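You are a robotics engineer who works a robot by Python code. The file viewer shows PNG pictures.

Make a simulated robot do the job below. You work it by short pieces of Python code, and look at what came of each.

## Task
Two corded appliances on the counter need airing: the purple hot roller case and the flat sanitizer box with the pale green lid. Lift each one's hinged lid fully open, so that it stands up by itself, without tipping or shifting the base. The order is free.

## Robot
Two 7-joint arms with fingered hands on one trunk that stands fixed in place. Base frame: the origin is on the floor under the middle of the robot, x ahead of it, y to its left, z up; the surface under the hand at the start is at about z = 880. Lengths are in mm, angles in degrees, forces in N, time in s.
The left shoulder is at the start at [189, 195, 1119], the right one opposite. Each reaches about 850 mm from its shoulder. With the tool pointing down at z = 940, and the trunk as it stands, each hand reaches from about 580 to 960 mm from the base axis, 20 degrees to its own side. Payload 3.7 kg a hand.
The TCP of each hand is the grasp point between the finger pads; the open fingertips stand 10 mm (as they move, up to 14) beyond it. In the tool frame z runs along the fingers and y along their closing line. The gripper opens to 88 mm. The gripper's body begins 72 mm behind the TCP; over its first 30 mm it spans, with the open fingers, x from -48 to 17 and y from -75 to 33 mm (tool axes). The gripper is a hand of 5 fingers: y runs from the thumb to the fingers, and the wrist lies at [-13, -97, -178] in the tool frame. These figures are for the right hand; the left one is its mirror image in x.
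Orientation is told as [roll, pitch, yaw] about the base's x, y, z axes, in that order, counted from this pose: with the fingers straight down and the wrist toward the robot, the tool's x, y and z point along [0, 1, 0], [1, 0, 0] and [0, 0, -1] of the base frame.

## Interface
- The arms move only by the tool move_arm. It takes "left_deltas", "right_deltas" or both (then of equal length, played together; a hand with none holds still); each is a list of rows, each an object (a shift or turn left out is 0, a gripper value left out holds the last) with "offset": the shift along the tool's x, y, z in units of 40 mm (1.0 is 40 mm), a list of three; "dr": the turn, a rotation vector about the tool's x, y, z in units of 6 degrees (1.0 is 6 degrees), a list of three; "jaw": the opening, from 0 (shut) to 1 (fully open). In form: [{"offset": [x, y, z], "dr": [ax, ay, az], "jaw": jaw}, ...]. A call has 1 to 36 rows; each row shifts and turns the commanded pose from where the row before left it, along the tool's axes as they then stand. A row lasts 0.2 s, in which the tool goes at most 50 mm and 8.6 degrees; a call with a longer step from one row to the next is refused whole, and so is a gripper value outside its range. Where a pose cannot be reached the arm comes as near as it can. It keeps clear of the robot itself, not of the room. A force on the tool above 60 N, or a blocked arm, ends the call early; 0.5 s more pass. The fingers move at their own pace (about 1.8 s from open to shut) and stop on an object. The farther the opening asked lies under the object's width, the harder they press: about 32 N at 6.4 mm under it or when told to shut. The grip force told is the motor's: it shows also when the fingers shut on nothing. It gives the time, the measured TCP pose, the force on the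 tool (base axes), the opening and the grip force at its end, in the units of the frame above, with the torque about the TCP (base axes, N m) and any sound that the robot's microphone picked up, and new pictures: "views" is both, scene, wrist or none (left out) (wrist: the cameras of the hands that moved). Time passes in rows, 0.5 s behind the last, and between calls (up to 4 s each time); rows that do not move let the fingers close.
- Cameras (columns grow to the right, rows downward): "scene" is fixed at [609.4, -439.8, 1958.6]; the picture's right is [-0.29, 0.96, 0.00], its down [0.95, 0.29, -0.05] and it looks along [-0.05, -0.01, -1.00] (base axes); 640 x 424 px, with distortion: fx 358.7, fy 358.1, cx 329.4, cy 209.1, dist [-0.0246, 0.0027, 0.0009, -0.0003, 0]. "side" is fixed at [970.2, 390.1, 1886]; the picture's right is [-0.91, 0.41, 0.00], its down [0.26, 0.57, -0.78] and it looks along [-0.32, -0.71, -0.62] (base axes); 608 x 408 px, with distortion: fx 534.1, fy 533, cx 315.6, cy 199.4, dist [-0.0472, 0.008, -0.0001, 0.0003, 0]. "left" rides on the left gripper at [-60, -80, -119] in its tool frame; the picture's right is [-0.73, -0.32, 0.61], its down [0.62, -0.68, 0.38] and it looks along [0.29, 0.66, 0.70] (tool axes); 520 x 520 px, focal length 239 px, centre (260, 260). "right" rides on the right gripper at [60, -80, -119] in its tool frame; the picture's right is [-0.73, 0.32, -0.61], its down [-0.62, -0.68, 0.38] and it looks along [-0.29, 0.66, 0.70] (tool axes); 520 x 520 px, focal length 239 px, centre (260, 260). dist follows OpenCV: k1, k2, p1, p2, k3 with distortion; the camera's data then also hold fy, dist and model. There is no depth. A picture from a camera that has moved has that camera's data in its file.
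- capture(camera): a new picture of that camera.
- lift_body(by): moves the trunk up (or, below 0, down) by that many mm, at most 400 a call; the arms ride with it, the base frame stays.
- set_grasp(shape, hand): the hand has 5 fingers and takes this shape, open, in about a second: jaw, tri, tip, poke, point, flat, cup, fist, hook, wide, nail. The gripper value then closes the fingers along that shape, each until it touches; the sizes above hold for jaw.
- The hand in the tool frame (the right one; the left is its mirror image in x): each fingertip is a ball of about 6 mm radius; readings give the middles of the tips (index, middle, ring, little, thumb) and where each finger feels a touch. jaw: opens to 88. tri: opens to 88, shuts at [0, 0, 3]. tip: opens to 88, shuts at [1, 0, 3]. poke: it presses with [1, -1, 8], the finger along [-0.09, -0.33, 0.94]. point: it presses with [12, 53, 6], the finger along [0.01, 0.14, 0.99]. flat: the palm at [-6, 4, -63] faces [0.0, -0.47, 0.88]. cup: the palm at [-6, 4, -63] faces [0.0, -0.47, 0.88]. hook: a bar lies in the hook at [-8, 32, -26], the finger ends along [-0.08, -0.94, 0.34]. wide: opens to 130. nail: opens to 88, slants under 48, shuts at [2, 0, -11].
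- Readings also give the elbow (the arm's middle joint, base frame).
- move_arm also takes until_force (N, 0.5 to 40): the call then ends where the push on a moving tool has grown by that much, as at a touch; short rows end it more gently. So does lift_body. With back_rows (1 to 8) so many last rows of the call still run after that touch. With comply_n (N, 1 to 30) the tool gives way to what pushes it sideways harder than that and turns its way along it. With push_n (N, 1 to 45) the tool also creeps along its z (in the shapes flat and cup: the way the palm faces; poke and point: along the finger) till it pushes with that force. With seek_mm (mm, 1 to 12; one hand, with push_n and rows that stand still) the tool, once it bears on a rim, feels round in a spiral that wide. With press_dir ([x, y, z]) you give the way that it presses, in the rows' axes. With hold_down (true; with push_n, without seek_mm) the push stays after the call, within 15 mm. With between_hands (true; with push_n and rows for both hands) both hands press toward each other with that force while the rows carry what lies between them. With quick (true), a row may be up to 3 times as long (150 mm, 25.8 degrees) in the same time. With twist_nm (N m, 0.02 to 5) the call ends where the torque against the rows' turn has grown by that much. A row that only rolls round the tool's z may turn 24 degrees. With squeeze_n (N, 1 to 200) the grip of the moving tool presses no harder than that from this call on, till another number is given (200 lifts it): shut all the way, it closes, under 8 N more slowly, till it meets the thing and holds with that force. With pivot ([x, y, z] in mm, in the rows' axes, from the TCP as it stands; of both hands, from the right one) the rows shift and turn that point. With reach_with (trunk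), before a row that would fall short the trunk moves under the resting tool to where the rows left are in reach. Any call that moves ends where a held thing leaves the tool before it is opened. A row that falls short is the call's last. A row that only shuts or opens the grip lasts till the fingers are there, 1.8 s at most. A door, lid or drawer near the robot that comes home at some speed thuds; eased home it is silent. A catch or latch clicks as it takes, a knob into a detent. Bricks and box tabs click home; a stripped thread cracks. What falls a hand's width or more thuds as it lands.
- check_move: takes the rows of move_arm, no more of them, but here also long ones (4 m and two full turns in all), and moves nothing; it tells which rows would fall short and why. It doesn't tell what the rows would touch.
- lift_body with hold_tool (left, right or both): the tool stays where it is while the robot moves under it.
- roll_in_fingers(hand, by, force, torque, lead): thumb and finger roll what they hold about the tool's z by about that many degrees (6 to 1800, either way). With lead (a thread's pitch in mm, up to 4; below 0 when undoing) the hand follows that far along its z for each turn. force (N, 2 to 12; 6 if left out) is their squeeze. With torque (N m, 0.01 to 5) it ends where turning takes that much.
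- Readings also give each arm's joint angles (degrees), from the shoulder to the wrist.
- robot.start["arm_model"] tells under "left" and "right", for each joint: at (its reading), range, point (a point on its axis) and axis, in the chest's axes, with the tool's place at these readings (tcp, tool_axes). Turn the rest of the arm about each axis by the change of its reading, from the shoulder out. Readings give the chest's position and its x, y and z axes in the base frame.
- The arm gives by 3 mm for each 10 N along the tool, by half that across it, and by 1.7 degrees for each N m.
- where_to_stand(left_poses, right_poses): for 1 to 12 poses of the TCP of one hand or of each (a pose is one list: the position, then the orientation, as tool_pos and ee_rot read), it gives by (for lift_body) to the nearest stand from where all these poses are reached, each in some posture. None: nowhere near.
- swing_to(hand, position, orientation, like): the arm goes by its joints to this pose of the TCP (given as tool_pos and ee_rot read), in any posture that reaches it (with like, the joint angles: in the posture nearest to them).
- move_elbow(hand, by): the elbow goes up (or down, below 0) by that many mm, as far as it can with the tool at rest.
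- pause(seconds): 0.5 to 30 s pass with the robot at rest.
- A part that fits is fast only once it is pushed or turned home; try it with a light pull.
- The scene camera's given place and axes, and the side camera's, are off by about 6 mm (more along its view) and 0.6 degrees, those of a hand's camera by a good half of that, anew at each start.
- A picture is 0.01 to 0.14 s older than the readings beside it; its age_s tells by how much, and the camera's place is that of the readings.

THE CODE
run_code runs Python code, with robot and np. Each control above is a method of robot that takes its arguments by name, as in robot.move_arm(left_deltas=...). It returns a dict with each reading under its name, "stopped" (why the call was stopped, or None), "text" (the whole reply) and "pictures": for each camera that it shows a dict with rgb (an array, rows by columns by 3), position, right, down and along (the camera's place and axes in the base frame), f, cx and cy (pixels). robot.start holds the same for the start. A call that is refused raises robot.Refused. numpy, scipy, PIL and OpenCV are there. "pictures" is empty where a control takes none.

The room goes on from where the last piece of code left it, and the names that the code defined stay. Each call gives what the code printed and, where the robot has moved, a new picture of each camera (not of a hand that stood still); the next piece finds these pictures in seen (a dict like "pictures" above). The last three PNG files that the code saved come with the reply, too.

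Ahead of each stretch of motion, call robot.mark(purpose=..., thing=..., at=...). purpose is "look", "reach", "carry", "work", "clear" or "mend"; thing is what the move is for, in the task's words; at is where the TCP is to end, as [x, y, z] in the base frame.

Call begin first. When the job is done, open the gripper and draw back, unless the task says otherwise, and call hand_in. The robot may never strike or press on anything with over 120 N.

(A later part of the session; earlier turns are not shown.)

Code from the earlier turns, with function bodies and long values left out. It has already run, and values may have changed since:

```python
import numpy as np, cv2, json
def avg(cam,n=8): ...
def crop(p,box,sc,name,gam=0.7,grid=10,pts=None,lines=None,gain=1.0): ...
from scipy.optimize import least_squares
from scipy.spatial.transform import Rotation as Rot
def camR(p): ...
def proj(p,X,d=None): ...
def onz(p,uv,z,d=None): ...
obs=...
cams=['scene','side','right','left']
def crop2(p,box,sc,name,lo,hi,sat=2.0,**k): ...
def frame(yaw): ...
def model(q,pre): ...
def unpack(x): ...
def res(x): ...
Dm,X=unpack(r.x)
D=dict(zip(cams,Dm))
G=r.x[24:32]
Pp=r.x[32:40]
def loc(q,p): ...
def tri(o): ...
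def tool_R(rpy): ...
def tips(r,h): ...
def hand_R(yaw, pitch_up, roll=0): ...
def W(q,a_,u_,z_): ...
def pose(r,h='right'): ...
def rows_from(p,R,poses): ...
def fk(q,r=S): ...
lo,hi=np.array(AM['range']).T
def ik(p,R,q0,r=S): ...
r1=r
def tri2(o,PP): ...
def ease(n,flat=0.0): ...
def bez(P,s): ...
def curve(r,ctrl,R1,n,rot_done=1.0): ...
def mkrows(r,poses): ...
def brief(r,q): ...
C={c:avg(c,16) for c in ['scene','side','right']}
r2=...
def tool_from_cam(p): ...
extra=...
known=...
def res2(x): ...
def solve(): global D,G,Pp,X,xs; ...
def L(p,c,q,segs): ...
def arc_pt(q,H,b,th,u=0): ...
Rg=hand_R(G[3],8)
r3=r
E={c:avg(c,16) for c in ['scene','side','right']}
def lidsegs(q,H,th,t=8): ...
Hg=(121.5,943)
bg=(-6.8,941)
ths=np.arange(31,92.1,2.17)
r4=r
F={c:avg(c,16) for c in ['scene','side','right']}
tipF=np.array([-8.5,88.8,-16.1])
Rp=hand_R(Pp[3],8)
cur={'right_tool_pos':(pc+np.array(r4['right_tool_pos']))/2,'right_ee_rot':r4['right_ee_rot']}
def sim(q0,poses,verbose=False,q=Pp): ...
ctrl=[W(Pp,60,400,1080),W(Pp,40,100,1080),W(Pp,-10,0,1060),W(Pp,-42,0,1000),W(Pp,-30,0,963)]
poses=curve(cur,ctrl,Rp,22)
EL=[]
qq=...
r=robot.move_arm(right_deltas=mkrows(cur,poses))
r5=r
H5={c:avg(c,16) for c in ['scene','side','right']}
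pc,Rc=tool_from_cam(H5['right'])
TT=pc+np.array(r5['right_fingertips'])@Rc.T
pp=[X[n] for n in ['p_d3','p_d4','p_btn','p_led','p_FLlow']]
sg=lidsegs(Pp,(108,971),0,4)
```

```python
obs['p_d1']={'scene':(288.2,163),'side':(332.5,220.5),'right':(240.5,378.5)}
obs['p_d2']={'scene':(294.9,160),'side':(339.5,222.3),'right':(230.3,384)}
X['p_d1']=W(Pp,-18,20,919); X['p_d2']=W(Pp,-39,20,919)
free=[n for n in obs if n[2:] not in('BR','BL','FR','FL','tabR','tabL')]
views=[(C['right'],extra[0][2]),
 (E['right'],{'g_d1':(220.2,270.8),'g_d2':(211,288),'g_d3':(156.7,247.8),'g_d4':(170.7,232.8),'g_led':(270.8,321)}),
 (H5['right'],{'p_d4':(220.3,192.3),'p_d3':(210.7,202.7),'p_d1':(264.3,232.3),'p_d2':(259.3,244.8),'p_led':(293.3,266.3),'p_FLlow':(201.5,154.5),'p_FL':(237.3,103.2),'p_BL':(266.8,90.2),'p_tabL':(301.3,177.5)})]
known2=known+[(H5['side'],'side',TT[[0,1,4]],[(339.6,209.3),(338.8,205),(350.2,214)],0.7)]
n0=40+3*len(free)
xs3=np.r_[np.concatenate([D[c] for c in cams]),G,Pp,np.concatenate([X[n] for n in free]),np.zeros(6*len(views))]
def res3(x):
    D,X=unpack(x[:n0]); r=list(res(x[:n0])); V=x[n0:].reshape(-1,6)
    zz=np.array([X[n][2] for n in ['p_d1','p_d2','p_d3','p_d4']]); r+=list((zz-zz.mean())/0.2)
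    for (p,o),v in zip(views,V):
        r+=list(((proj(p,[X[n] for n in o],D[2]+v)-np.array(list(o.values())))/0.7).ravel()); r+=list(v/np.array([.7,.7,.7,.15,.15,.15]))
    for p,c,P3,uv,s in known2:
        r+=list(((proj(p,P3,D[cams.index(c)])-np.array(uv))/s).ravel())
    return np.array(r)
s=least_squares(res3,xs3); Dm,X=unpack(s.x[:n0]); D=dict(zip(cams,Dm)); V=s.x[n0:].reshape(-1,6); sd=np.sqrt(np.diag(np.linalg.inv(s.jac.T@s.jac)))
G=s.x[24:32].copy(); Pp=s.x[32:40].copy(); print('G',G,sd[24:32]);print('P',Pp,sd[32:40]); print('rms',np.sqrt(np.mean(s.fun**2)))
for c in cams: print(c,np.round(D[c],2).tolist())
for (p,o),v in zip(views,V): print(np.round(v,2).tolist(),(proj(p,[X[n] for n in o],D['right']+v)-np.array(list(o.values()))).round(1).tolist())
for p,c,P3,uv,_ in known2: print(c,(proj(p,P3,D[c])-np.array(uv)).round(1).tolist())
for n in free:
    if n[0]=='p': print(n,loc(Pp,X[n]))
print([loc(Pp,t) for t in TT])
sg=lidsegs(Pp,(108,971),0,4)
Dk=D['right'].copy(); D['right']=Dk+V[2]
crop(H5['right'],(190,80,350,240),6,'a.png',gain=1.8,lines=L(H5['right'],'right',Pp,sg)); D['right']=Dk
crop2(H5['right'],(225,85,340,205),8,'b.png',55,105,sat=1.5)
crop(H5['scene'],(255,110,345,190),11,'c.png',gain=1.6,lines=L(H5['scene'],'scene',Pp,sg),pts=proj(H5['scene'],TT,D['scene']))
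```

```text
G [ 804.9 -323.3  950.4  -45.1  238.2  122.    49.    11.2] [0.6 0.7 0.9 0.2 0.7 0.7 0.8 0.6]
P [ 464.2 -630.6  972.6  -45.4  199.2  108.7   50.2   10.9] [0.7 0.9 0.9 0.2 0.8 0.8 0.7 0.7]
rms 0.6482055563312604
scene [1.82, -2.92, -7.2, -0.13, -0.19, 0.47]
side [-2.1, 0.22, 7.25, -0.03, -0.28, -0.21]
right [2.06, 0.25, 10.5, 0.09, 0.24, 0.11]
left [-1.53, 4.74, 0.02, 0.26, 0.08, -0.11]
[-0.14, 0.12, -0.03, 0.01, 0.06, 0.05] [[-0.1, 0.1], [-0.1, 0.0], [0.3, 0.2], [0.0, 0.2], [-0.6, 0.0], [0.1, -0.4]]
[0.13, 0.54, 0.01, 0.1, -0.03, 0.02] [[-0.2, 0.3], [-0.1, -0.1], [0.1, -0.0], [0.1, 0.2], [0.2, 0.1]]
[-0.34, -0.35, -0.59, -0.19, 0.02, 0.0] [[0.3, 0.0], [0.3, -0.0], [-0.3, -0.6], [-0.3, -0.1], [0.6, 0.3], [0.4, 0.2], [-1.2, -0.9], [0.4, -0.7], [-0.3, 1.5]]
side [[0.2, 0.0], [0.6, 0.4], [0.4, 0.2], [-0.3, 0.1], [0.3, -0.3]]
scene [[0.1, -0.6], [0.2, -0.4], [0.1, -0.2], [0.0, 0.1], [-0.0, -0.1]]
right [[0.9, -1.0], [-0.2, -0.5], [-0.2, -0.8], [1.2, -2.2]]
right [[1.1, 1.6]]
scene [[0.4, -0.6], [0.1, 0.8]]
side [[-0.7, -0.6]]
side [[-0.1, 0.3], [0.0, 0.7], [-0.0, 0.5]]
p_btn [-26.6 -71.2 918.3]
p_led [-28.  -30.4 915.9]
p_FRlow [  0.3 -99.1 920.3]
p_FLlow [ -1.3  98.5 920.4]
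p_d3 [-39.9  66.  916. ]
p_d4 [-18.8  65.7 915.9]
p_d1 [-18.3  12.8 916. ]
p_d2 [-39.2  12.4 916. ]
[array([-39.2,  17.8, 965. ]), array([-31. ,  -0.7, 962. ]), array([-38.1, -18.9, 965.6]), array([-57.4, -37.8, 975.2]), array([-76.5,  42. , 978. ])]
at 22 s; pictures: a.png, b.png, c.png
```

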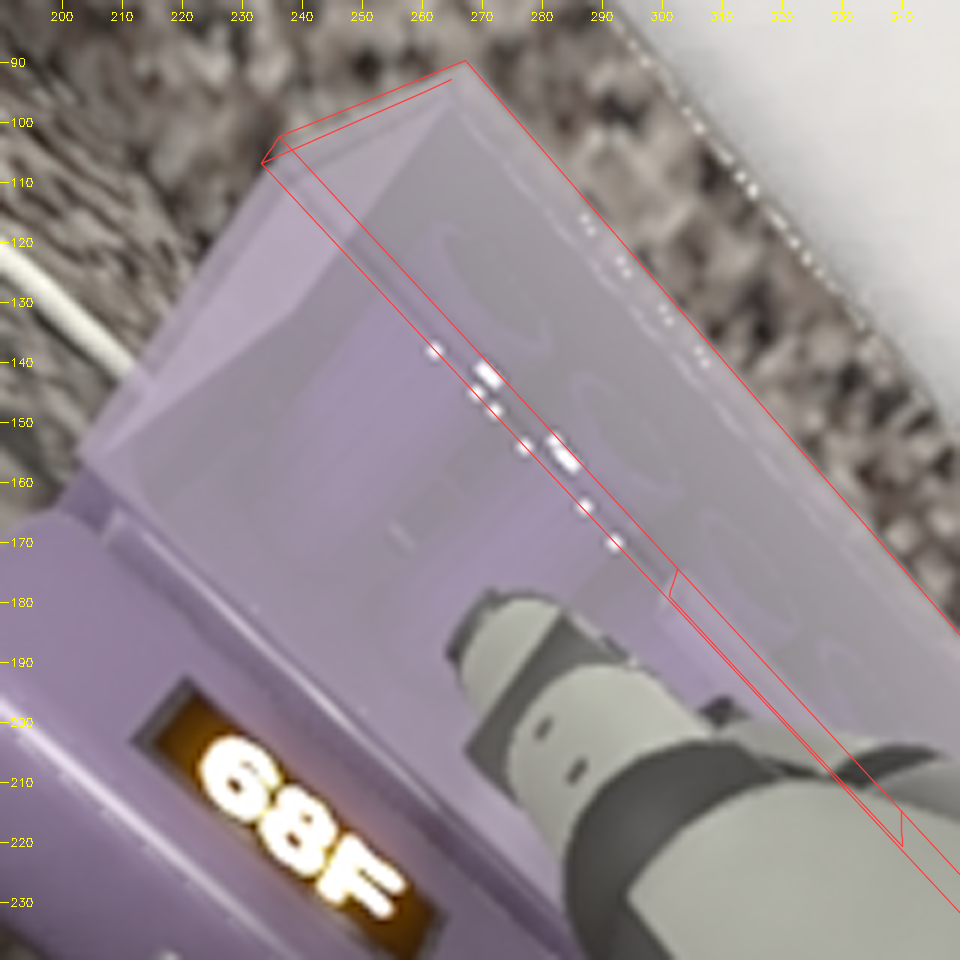

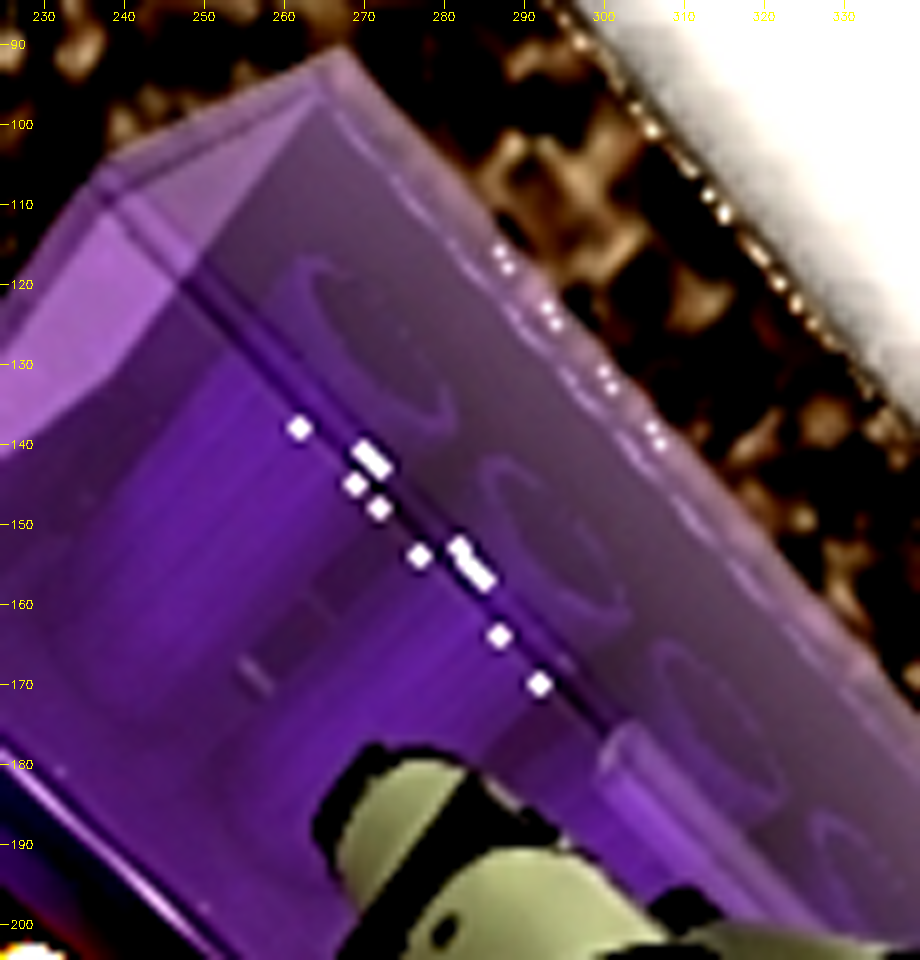

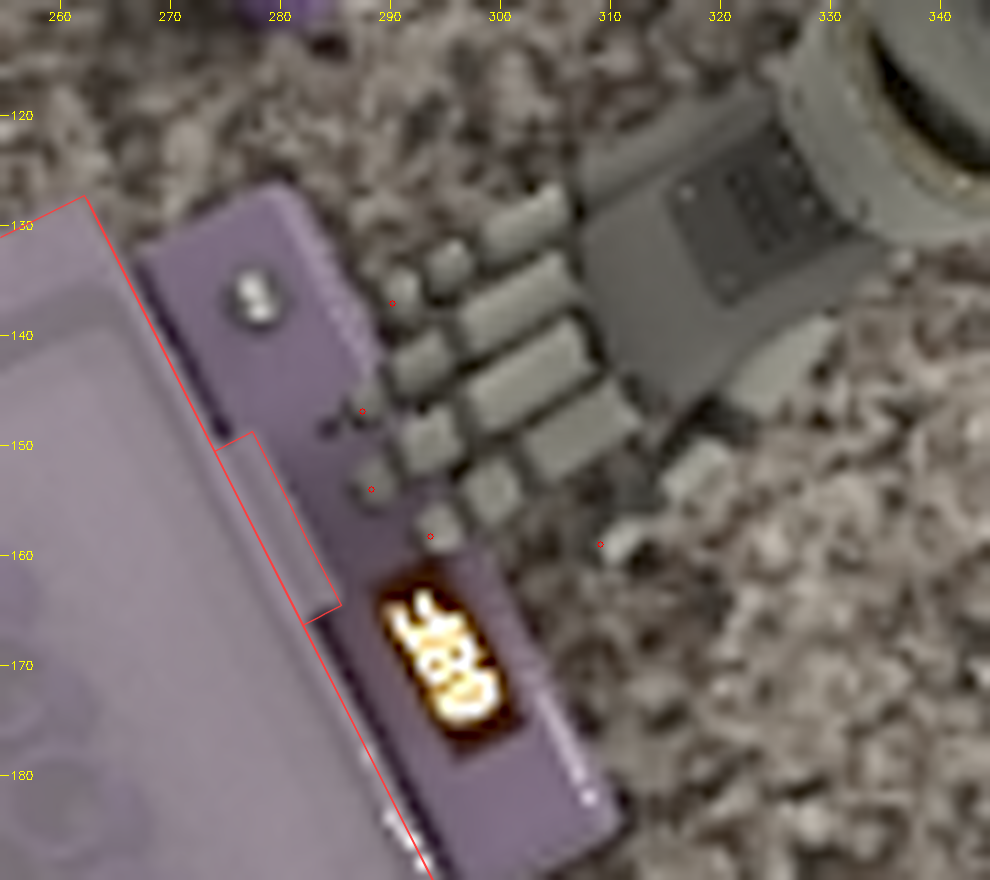

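```python
from scipy.spatial.transform import Rotation as Rot
def rpy_of(R):
    R0=np.array([[0,1,0],[1,0,0],[0,0,-1.]]).T; return Rot.from_matrix(R@R0.T).as_euler('xyz',degrees=True)
def now():
    p=robot.capture(camera='right')['pictures']['right']; pc,Rc=tool_from_cam(p); return {'right_tool_pos':pc,'right_ee_rot':rpy_of(Rc)}
def pitch_at(th): return float(np.interp(th,[20,95],[10,-4]))
Hp=(108.7,966); bp=(-7.0,961.5)
def ppose(th,b=None):
    R=hand_R(Pp[3],pitch_at(th)); return arc_pt(Pp,Hp,bp if b is None else b,th)-R@tipF,R
cur=now(); print(cur)
R1=hand_R(Pp[3],10)
poses=curve(cur,[W(Pp,-24,0,954.5),W(Pp,-7.5,0,955)],R1,7)
allp=poses+[ppose(t) for t in range(0,116,5)]
print(sim(r5['right_joint angles'],allp[::3],True)); c=robot.check_move(right_deltas=mkrows(cur,allp)); print(c['text'])
if 'every row is in reach' in c['text']:
    r=robot.move_arm(right_deltas=mkrows(cur,poses),until_force=2.5); brief(r,Pp)
    if r['stopped'] is None:
        ths=np.r_[-2,0,2,4,np.arange(6.2,40.1,2.2)]
        poses=[ppose(t) for t in ths]
        robot.mark(purpose='work',thing='lid of the purple hot roller case',at=ppose(100)[0].round().tolist())
        cur=now(); print(loc(Pp,pose(cur)[0]+pose(cur)[1]@tipF))
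        r=robot.move_arm(right_deltas=mkrows(cur,poses),until_force=5); brief(r,Pp); print('aim',loc(Pp,poses[-1][0]+poses[-1][1]@tipF),ths[-1])
```

```text
{'right_tool_pos': array([ 387.7, -542. ,  933.4]), 'right_ee_rot': array([ -0.4,  -8. , -45.5])}
[-29.1  -2.3 960.9] [-15.9  39.6  69.1 137.1  43.5 -86.9  35.9] 0.0 elbow [-446.5 -168.   939.4] wrist [-235.6   -5.  1095. ]
[-16.1  -1.6 955.5] [-15.2  40.   66.9 135.   41.5 -84.   35.7] 0.0 elbow [-443.2 -166.1  937.5] wrist [-225.3   -5.1 1085.5]
[ -6.3  -1.5 955. ] [-14.6  40.6  65.8 133.4  40.6 -82.4  35.6] 0.0 elbow [-438.4 -164.9  937.4] wrist [-217.3   -5.6 1082.1]
[ -4.9  -1.5 981.7] [-14.   43.6  69.5 133.5  43.9 -86.3  35.8] 0.0 elbow [-423.1 -167.   946.9] wrist [-215.8   -5.6 1108.8]
[   3.1   -1.5 1010.8] [-12.9  48.6  73.2 131.5  48.1 -91.   36. ] 0.0 elbow [-398.  -168.1  962.8] wrist [-205.7   -5.6 1141.3]
[  18.3   -1.6 1036.9] [-11.7  55.4  75.9 126.3  52.9 -96.   36. ] 0.0 elbow [-365.7 -166.6  986.9] wrist [-183.9   -5.6 1177.5]
[  39.8   -1.6 1058.2] [-10.7  62.2  77.  119.2  56.4 -98.9  35.3] 0.0 elbow [-336.4 -161.7 1013.3] wrist [-155.3   -5.6 1208.5]
[  66.1   -1.6 1073.2] [-10.2  68.6  76.7 110.7  58.9 -99.7  33.8] 0.0 elbow [-311.4 -154.3 1040.2] wrist [-121.5   -5.6 1232.8]
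[  95.3   -1.6 1080.9] [-10.3  74.6  75.3 101.2  61.1 -98.7  31.8] 0.0 elbow [-290.4 -144.6 1066.6] wrist [ -84.2   -5.7 1249.5]
[ 125.5   -1.6 1080.7] [-11.   79.7  73.1  92.1  63.  -95.6  29.6] 0.0 elbow [-274.6 -134.1 1088.9] wrist [ -48.4   -5.7 1255.1]
[ 154.7   -1.7 1072.8] [-12.5  83.2  70.3  85.   64.3 -90.   28. ] 0.0 elbow [-264.5 -125.7 1103.2] wrist [ -19.2   -5.7 1247.1]
(array([-12.5,  83.2,  70.3,  85. ,  64.3, -90. ,  28. ]), np.float64(0.0004792808457943875), array([-264.5, -125.7, 1103.2]))
max step 11.265792315173444 0.9333333333333345 31
every row is in reach
right fingertips at the last pose, as now bent (base frame): [[581.0, -720.0, 1081.0], [573.0, -739.0, 1075.0], [555.0, -747.0, 1080.0], [530.0, -749.0, 1093.0], [575.0, -680.0, 1101.0]]
max step 6.020293693482638 0.4559494352063055 7
stopped None t 23.8 tcp [ 407.5 -558.9  926.1] rot [0.4, -10.1, -44.9] F [0.5, 0.8, 0.5] T [-0.01, -0.01, 0.0]
 mid tip local [ -6.1   2.2 957.7] tips [[10.1, 81.2, -20.6], [-8.4, 88.9, -16.3], [-26.6, 82.4, -20.7], [-45.6, 64.7, -32.8], [34.1, 46.1, -38.8]] 
 joints [-14.3, 40.9, 65.1, 133.1, 40.6, -82.2, 35.5] elbow [41.2, -435.9, 939.0] chest [168.5, -0.7, 1129.0]
  right joints allow a turn about the tool's z of [90.0, -200.0]
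[ -6.    3.8 956.5]
max step 4.957024637410703 0.6205273261195068 20
stopped None t 28.3 tcp [ 417.9 -573.4 1009.3] rot [0.3, -6.3, -45.9] F [-0.3, 0.8, -0.2] T [0.01, 0.01, 0.02]
 mid tip local [  11.6   -3.  1032.5] tips [[10.1, 81.2, -20.6], [-9.4, 87.0, -13.8], [-26.6, 82.4, -20.7], [-45.6, 64.7, -32.8], [34.1, 46.1, -38.8]] 
 joints [-11.3, 54.6, 75.1, 126.8, 52.2, -96.2, 36.1] elbow [87.0, -481.3, 987.3] chest [168.4, -0.7, 1129.0]
  right_touch [None, [-9.1, 88.2, -21.9], None, None, None]
  right joints allow a turn about the tool's z of [60.0, -140.0]
aim [  16.2    0.  1035.6] 39.2
at 28 s; pictures: scene, right, side
```

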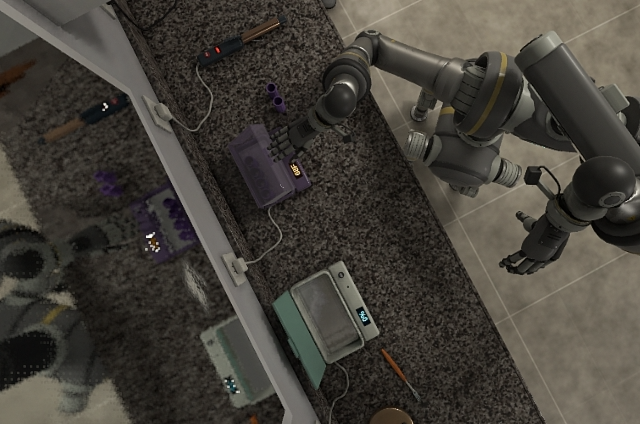

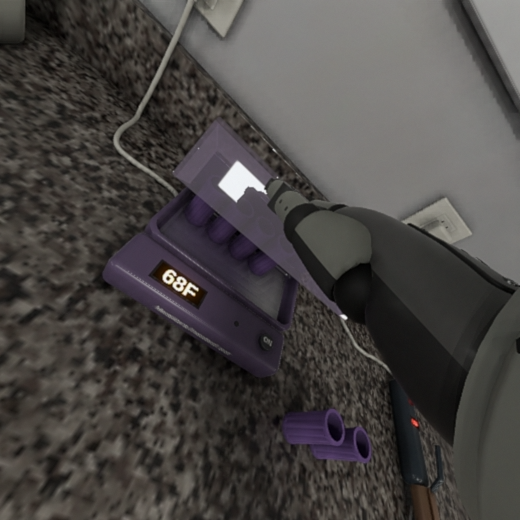

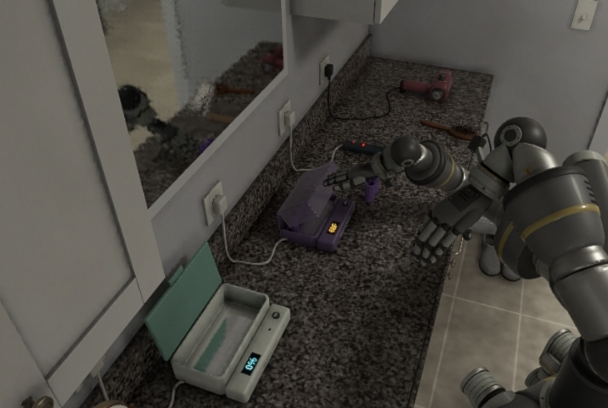

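```python
r6=r
K={c:avg(c,16) for c in ['scene','side','right']}
pc,Rc=tool_from_cam(K['right']); TT=pc+np.array(r6['right_fingertips'])@Rc.T; print(pc,rpy_of(Rc),[loc(Pp,t) for t in TT])
def hood(th,H=None):
    H=Hp if H is None else H
    sg=lidsegs(Pp,H,th,52); return sg
pp=[X[n] for n in ['p_d1','p_d2','p_d3','p_d4','p_btn','p_led']]
sg=hood(37)
crop(K['right'],(135,105,360,355),4,'a.png',gain=2,lines=L(K['right'],'right',Pp,sg),pts=proj(K['right'],pp,D['right']))
crop(K['side'],(270,150,370,255),10,'b.png',gain=1.9,lines=L(K['side'],'side',Pp,sg),pts=proj(K['side'],np.vstack([pp,TT]),D['side']))
crop(K['scene'],(220,115,320,215),10,'c.png',gain=1.7,lines=L(K['scene'],'scene',Pp,sg),pts=proj(K['scene'],np.vstack([pp,TT]),D['scene']))
```

```text
[ 418.2 -573.5 1009.1] [  0.1  -6.2 -45.9] [array([   5.6,   16.8, 1038.4]), array([  11.9,   -2.8, 1032.2]), array([   6.5,  -19.9, 1038.5]), array([ -12.6,  -38.8, 1048.6]), array([ -31.1,   41. , 1052.7])]
at 28 s; pictures: a.png, b.png, c.png
```

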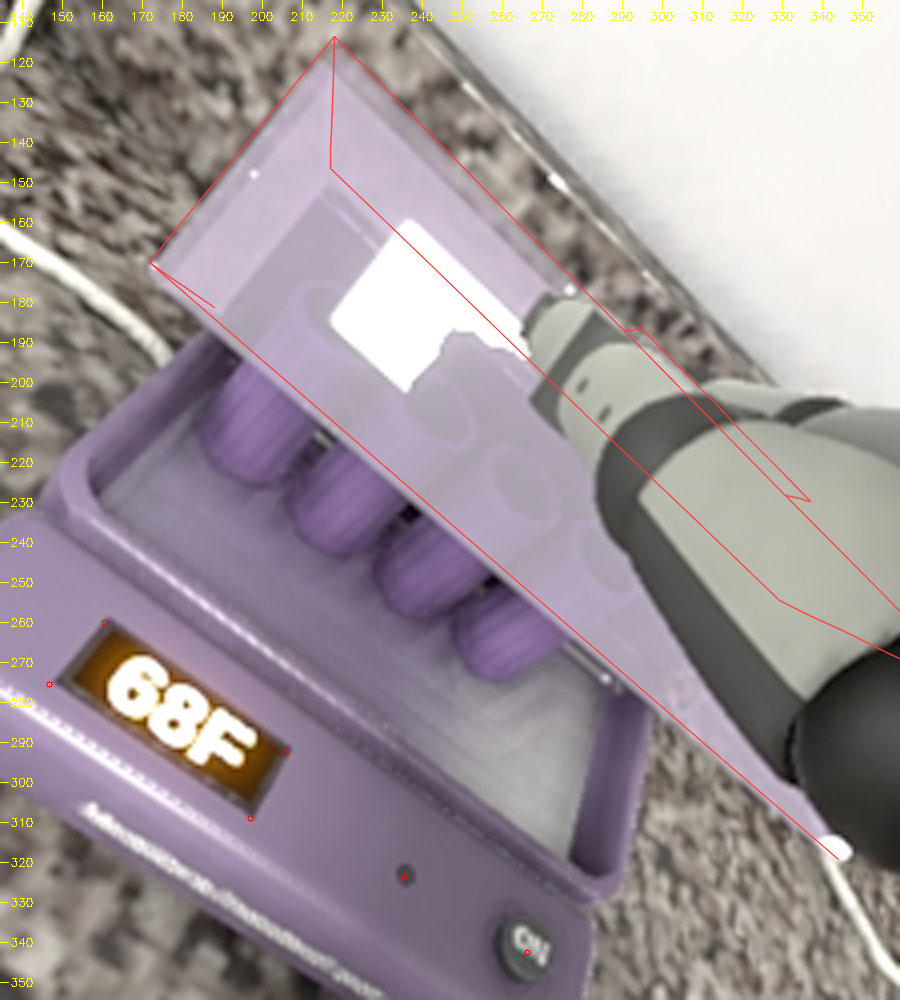

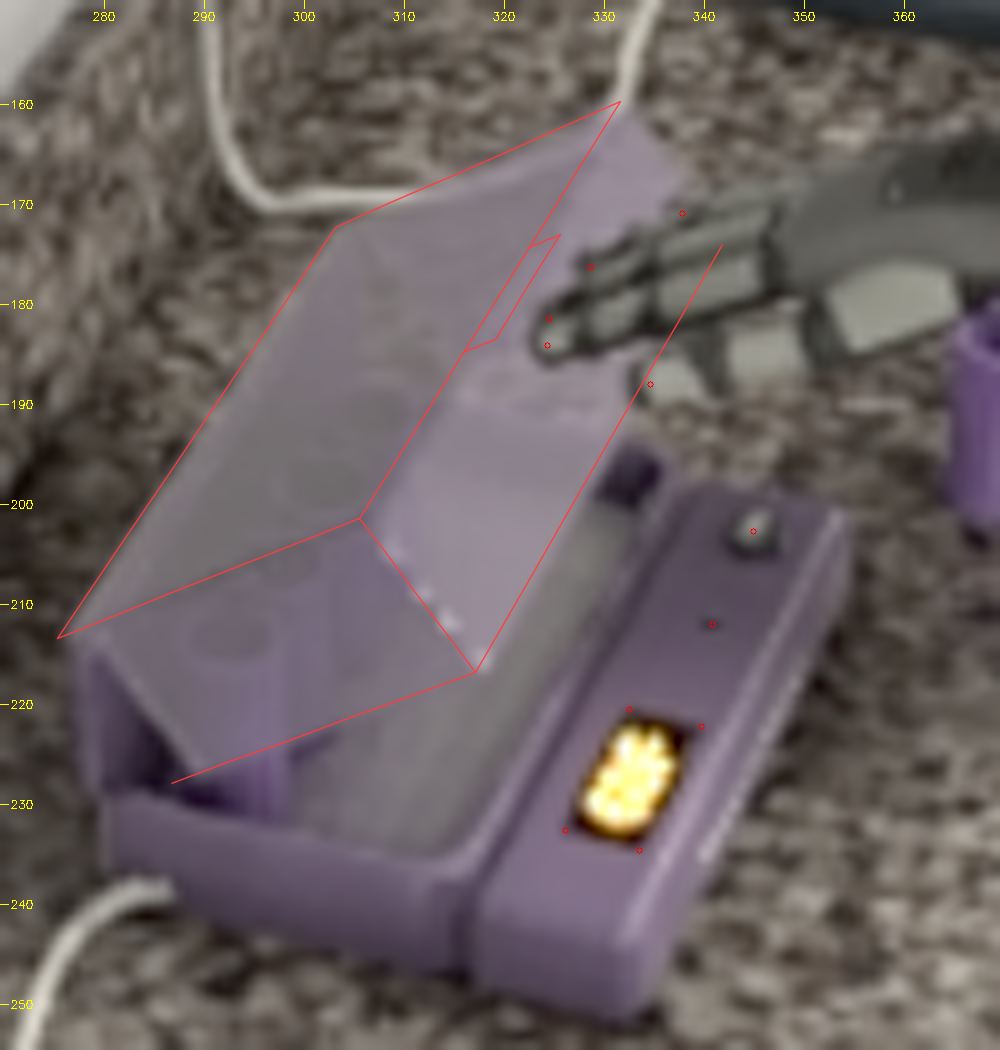

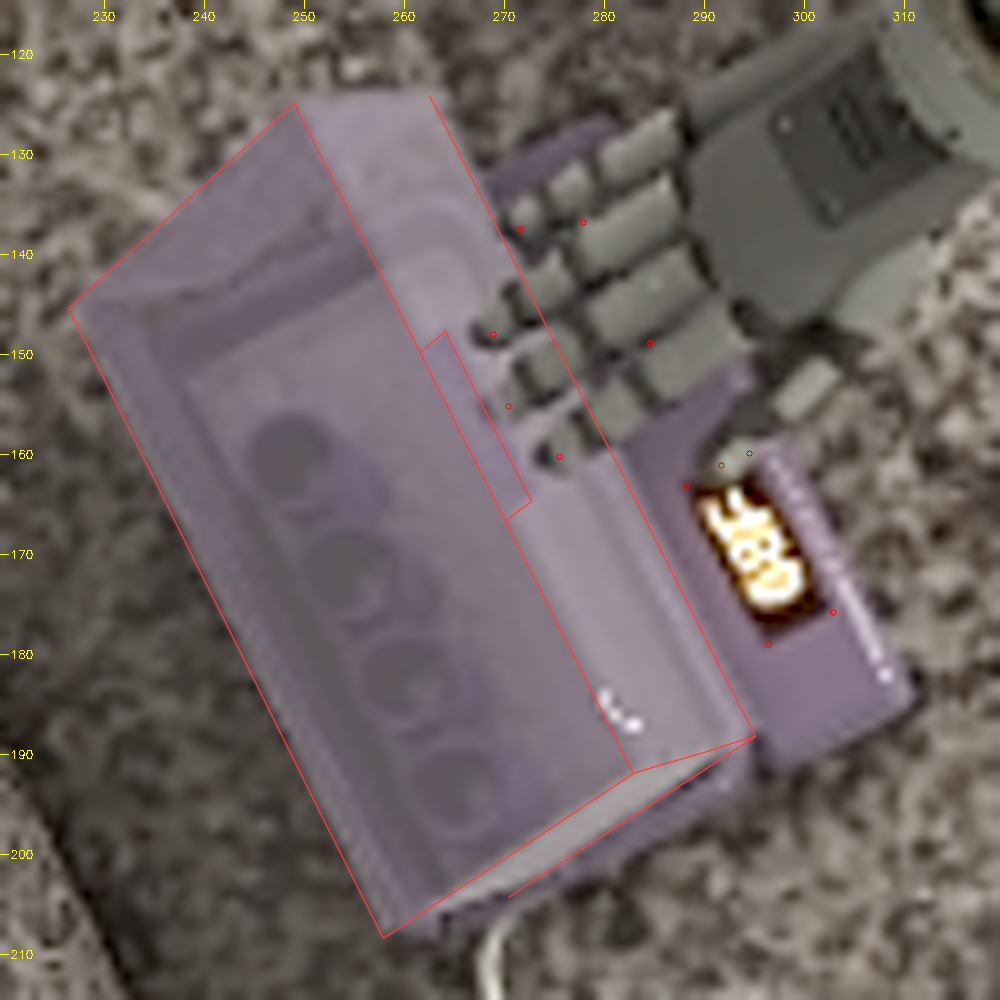

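```python
bp=(-6.3,961.5)
cur=now()
ths=np.arange(40.5,97.1,2.35)
poses=[ppose(t) for t in ths]
r=robot.move_arm(right_deltas=mkrows(cur,poses),until_force=3); brief(r,Pp); print('aim',loc(Pp,poses[-1][0]+poses[-1][1]@tipF),ths[-1])
r7=r
def look(th):
    global K,TT
    K={c:avg(c,12) for c in ['scene','side','right']}
    pc,Rc=tool_from_cam(K['right']); TT=pc+np.array(r['right_fingertips'])@Rc.T; print(pc,rpy_of(Rc),[loc(Pp,t) for t in TT])
    sg=hood(th)
    crop(K['right'],(60,70,380,400),3,'a.png',gain=1.6,grid=20,lines=L(K['right'],'right',Pp,sg),pts=proj(K['right'],pp,D['right']))
    crop(K['side'],(250,130,370,255),8,'b.png',gain=1.9,lines=L(K['side'],'side',Pp,sg),pts=proj(K['side'],np.vstack([pp,TT]),D['side']))
    crop(K['scene'],(195,110,320,230),8,'c.png',gain=1.7,lines=L(K['scene'],'scene',Pp,sg),pts=proj(K['scene'],np.vstack([pp,TT]),D['scene']))
look(97)
```

```text
max step 5.581372711198127 0.4386666666666692 25
stopped None t 33.9 tcp [ 491.3 -646.7 1073.7] rot [0.1, 3.6, -45.0] F [0.2, -0.7, 2.8] T [-0.15, -0.17, -0.02]
 mid tip local [ 120.9    0.2 1085. ] tips [[10.1, 81.2, -20.6], [-8.4, 89.5, -17.0], [-26.6, 82.4, -20.7], [-45.6, 64.7, -32.8], [34.1, 46.1, -38.8]] 
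 joints [-8.5, 78.8, 70.9, 93.5, 62.2, -96.1, 29.7] elbow [173.6, -528.6, 1084.9] chest [168.3, -0.5, 1129.0]
  right_touch [None, [-8.7, 88.1, -11.6], None, None, None]
  right joints allow a turn about the tool's z of [50.0, -110.0]
aim [ 118.     0.  1080.7] 96.90000000000003
[ 490.5 -643.7 1072.1] [ -0.1   3.4 -45. ] [array([ 110. ,   20.3, 1087.9]), array([ 118.2,    1.8, 1083.9]), array([ 111.5,  -16.4, 1088. ]), array([  94.7,  -35.5, 1101.2]), array([  75.9,   44.1, 1108.1])]
at 34 s; pictures: scene, right, side, a.png, b.png, c.png
```

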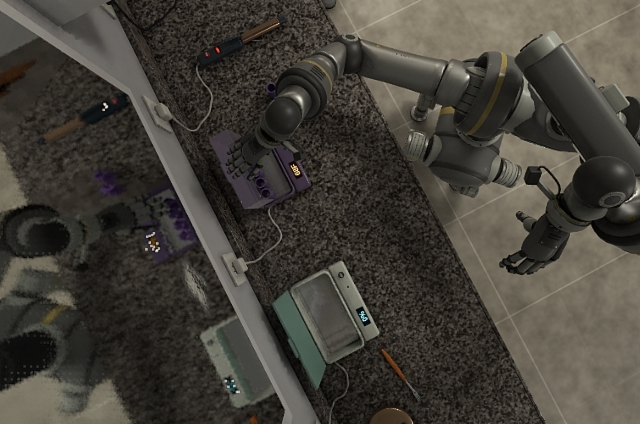

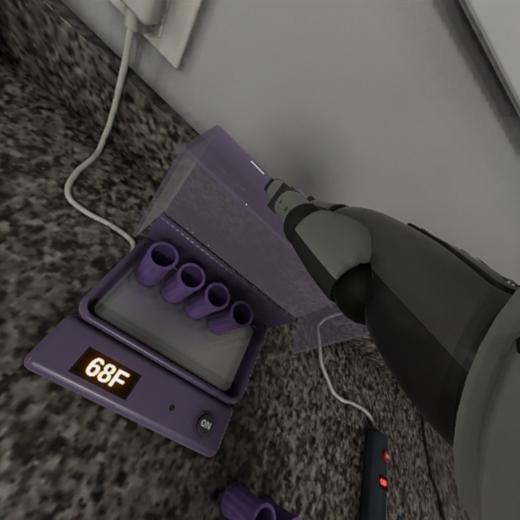

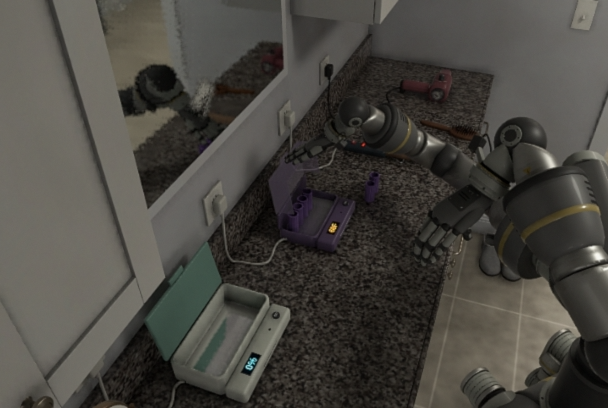

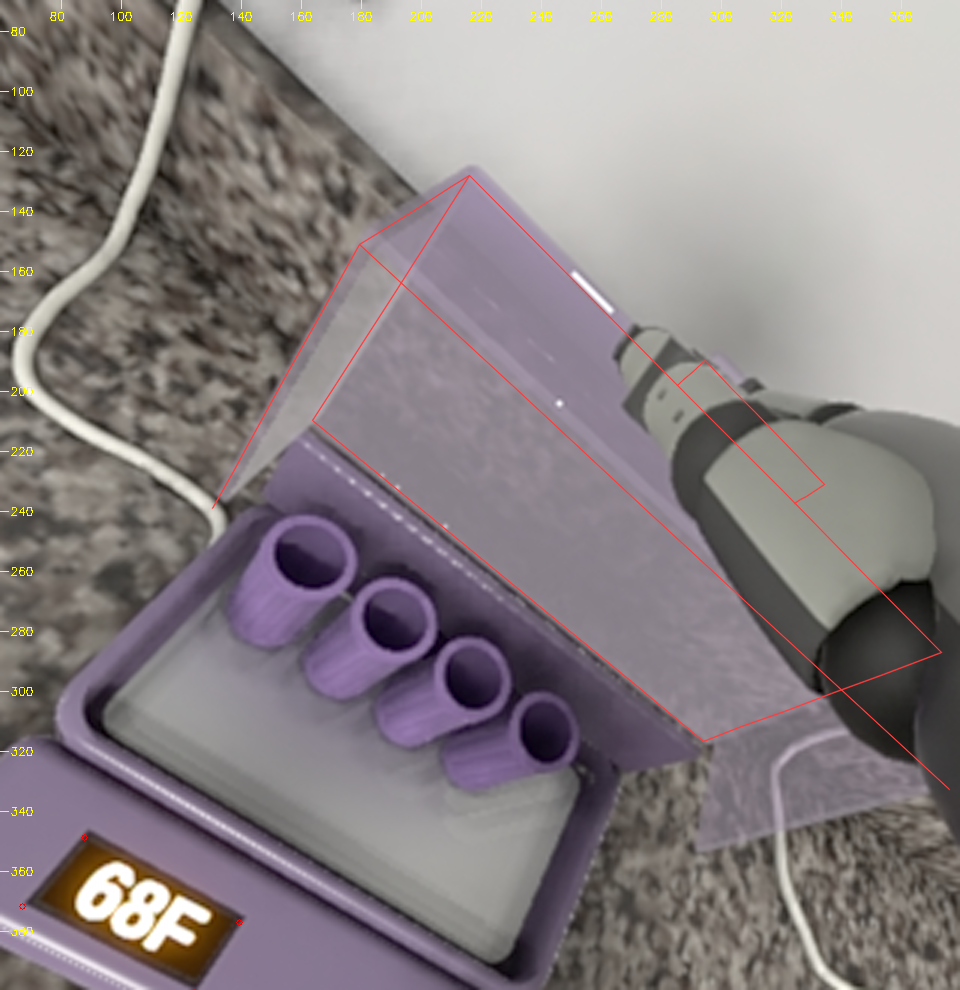

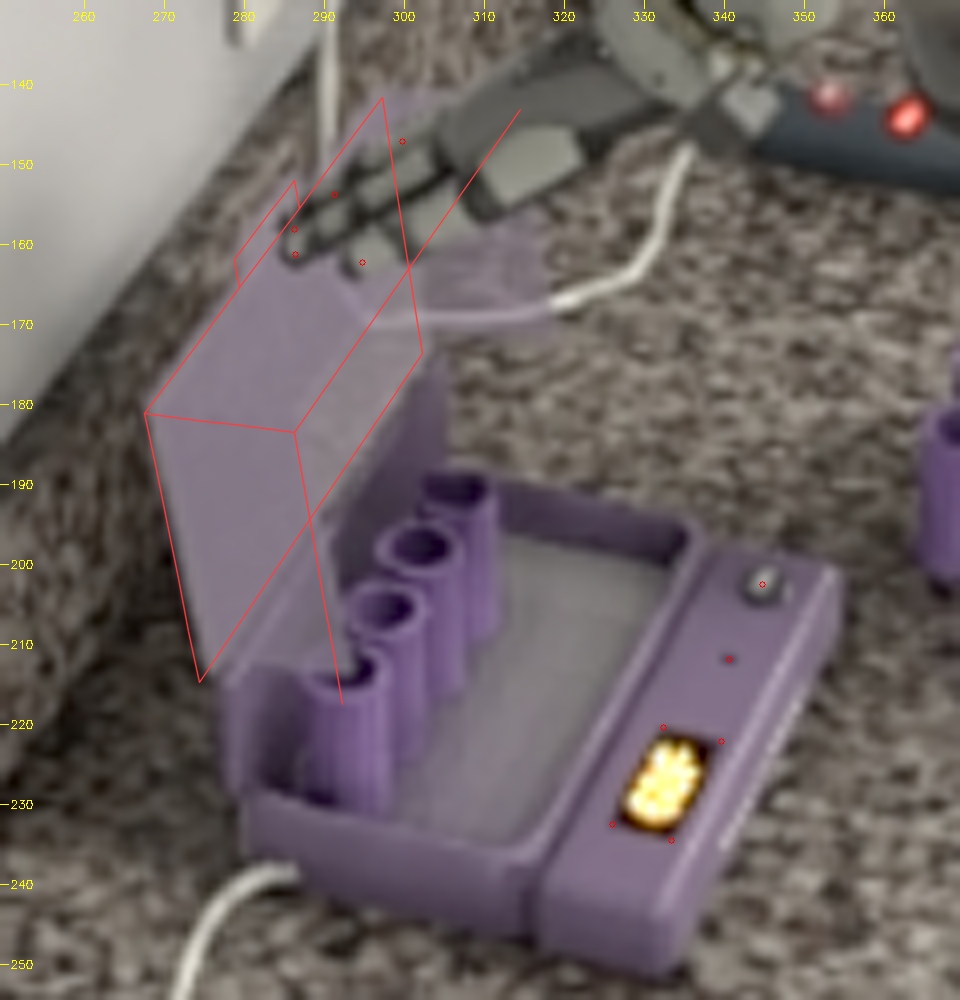

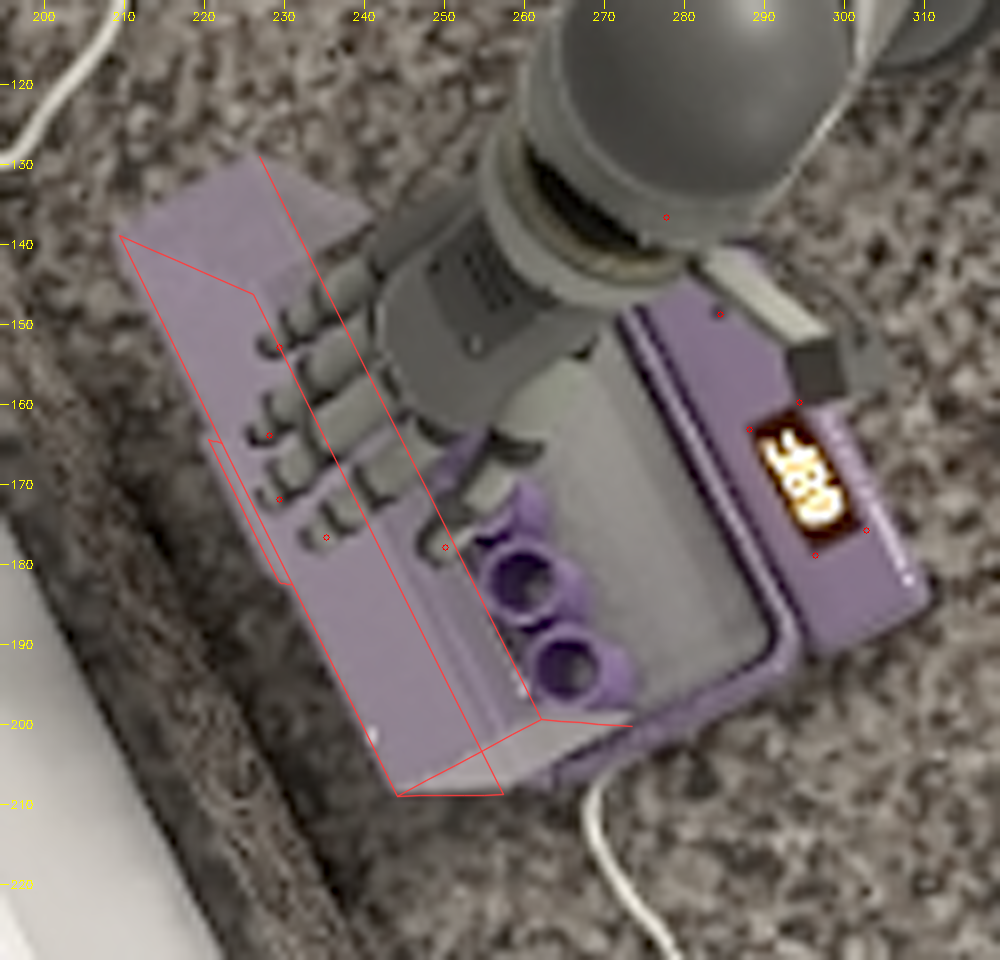

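```python
last=poses[-1]
bp=(-8.8,961.5)
poses=[ppose(97.4,(-7.6,961.5)),ppose(98)]
r=robot.move_arm(right_deltas=rows_from(*last,poses)); brief(r,Pp); last=poses[-1]
poses=[ppose(t) for t in np.arange(98.7,106.1,0.7)]
r=robot.move_arm(right_deltas=rows_from(*last,poses),until_force=1.5); brief(r,Pp); print(r['text'][:400]); print('aim',loc(Pp,poses[-1][0]+poses[-1][1]@tipF))
look(106)
```

```text
stopped None t 34.7 tcp [ 492.5 -649.4 1075.1] rot [0.1, 3.6, -45.2] F [0.5, -0.1, 0.7] T [-0.07, -0.05, 0.0]
 mid tip local [ 121.5   -1.7 1084.4] tips [[10.1, 81.2, -20.6], [-9.0, 87.5, -14.8], [-26.6, 82.4, -20.7], [-45.6, 64.7, -32.8], [34.1, 46.1, -38.8]] 
 joints [-8.4, 79.5, 70.8, 92.7, 62.4, -96.0, 29.5] elbow [173.7, -525.9, 1089.0] chest [168.4, -0.6, 1129.0]
  right_touch [None, [-9.3, 86.5, -10.0], None, None, None]
  right joints allow a turn about the tool's z of [50.0, -110.0]
stopped None t 37.4 tcp [ 503.  -659.2 1073. ] rot [0.2, 3.5, -45.0] F [-0.5, 0.3, 1.5] T [-0.07, -0.06, 0.01]
 mid tip local [ 138.2   -1.2 1084. ] tips [[10.7, 79.9, -20.0], [-9.4, 89.7, -16.5], [-26.3, 83.1, -20.7], [-45.6, 64.7, -32.8], [34.1, 46.1, -38.8]] 
 joints [-8.7, 81.2, 69.1, 88.9, 63.0, -93.3, 28.5] elbow [183.2, -528.7, 1095.8] chest [168.3, -0.6, 1129.0]
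  right_touch [[10.6, 79.1, -16.7], None, None, None, None]
  right joints allow a turn about the tool's z of [60.0, -100.0]
clock: 37.4
left_tool_pos: [523.1, -99.3, 1289.5]
left_ee_rot: [0.0, 0.0, 0.2]
left_force: [0.2, -0.6, -0.7]
left_wrist_torque: [-0.02, 0.02, -0.02]
left_opening: 87.7
left_grasp_force: 0.1
left_shape: jaw
left_fingertips: [[-5.4, 48.7, 2.2], [9.1, 50.2, 3.4], [22.8, 50.4, -0.7], [36.2, 48.1, -15.8], [0.0, -49.6, 0.8]]
left_joint angles: [153.1, 3.4, -65.0, 87.1, 87.1, -114.8, 82.8]
left_elbow: [4
aim [ 136.2   -0.  1080.3]
[ 503.1 -657.6 1069.9] [ -0.1   3.6 -45. ] [array([ 127.5,   20.1, 1084.9]), array([ 137.2,    0. , 1080.8]), array([ 131. ,  -16.9, 1085.4]), array([ 113.5,  -36.3, 1098.7]), array([  94.8,   43.3, 1105.7])]
at 38 s; pictures: scene, right, side, a.png, b.png, c.png
```

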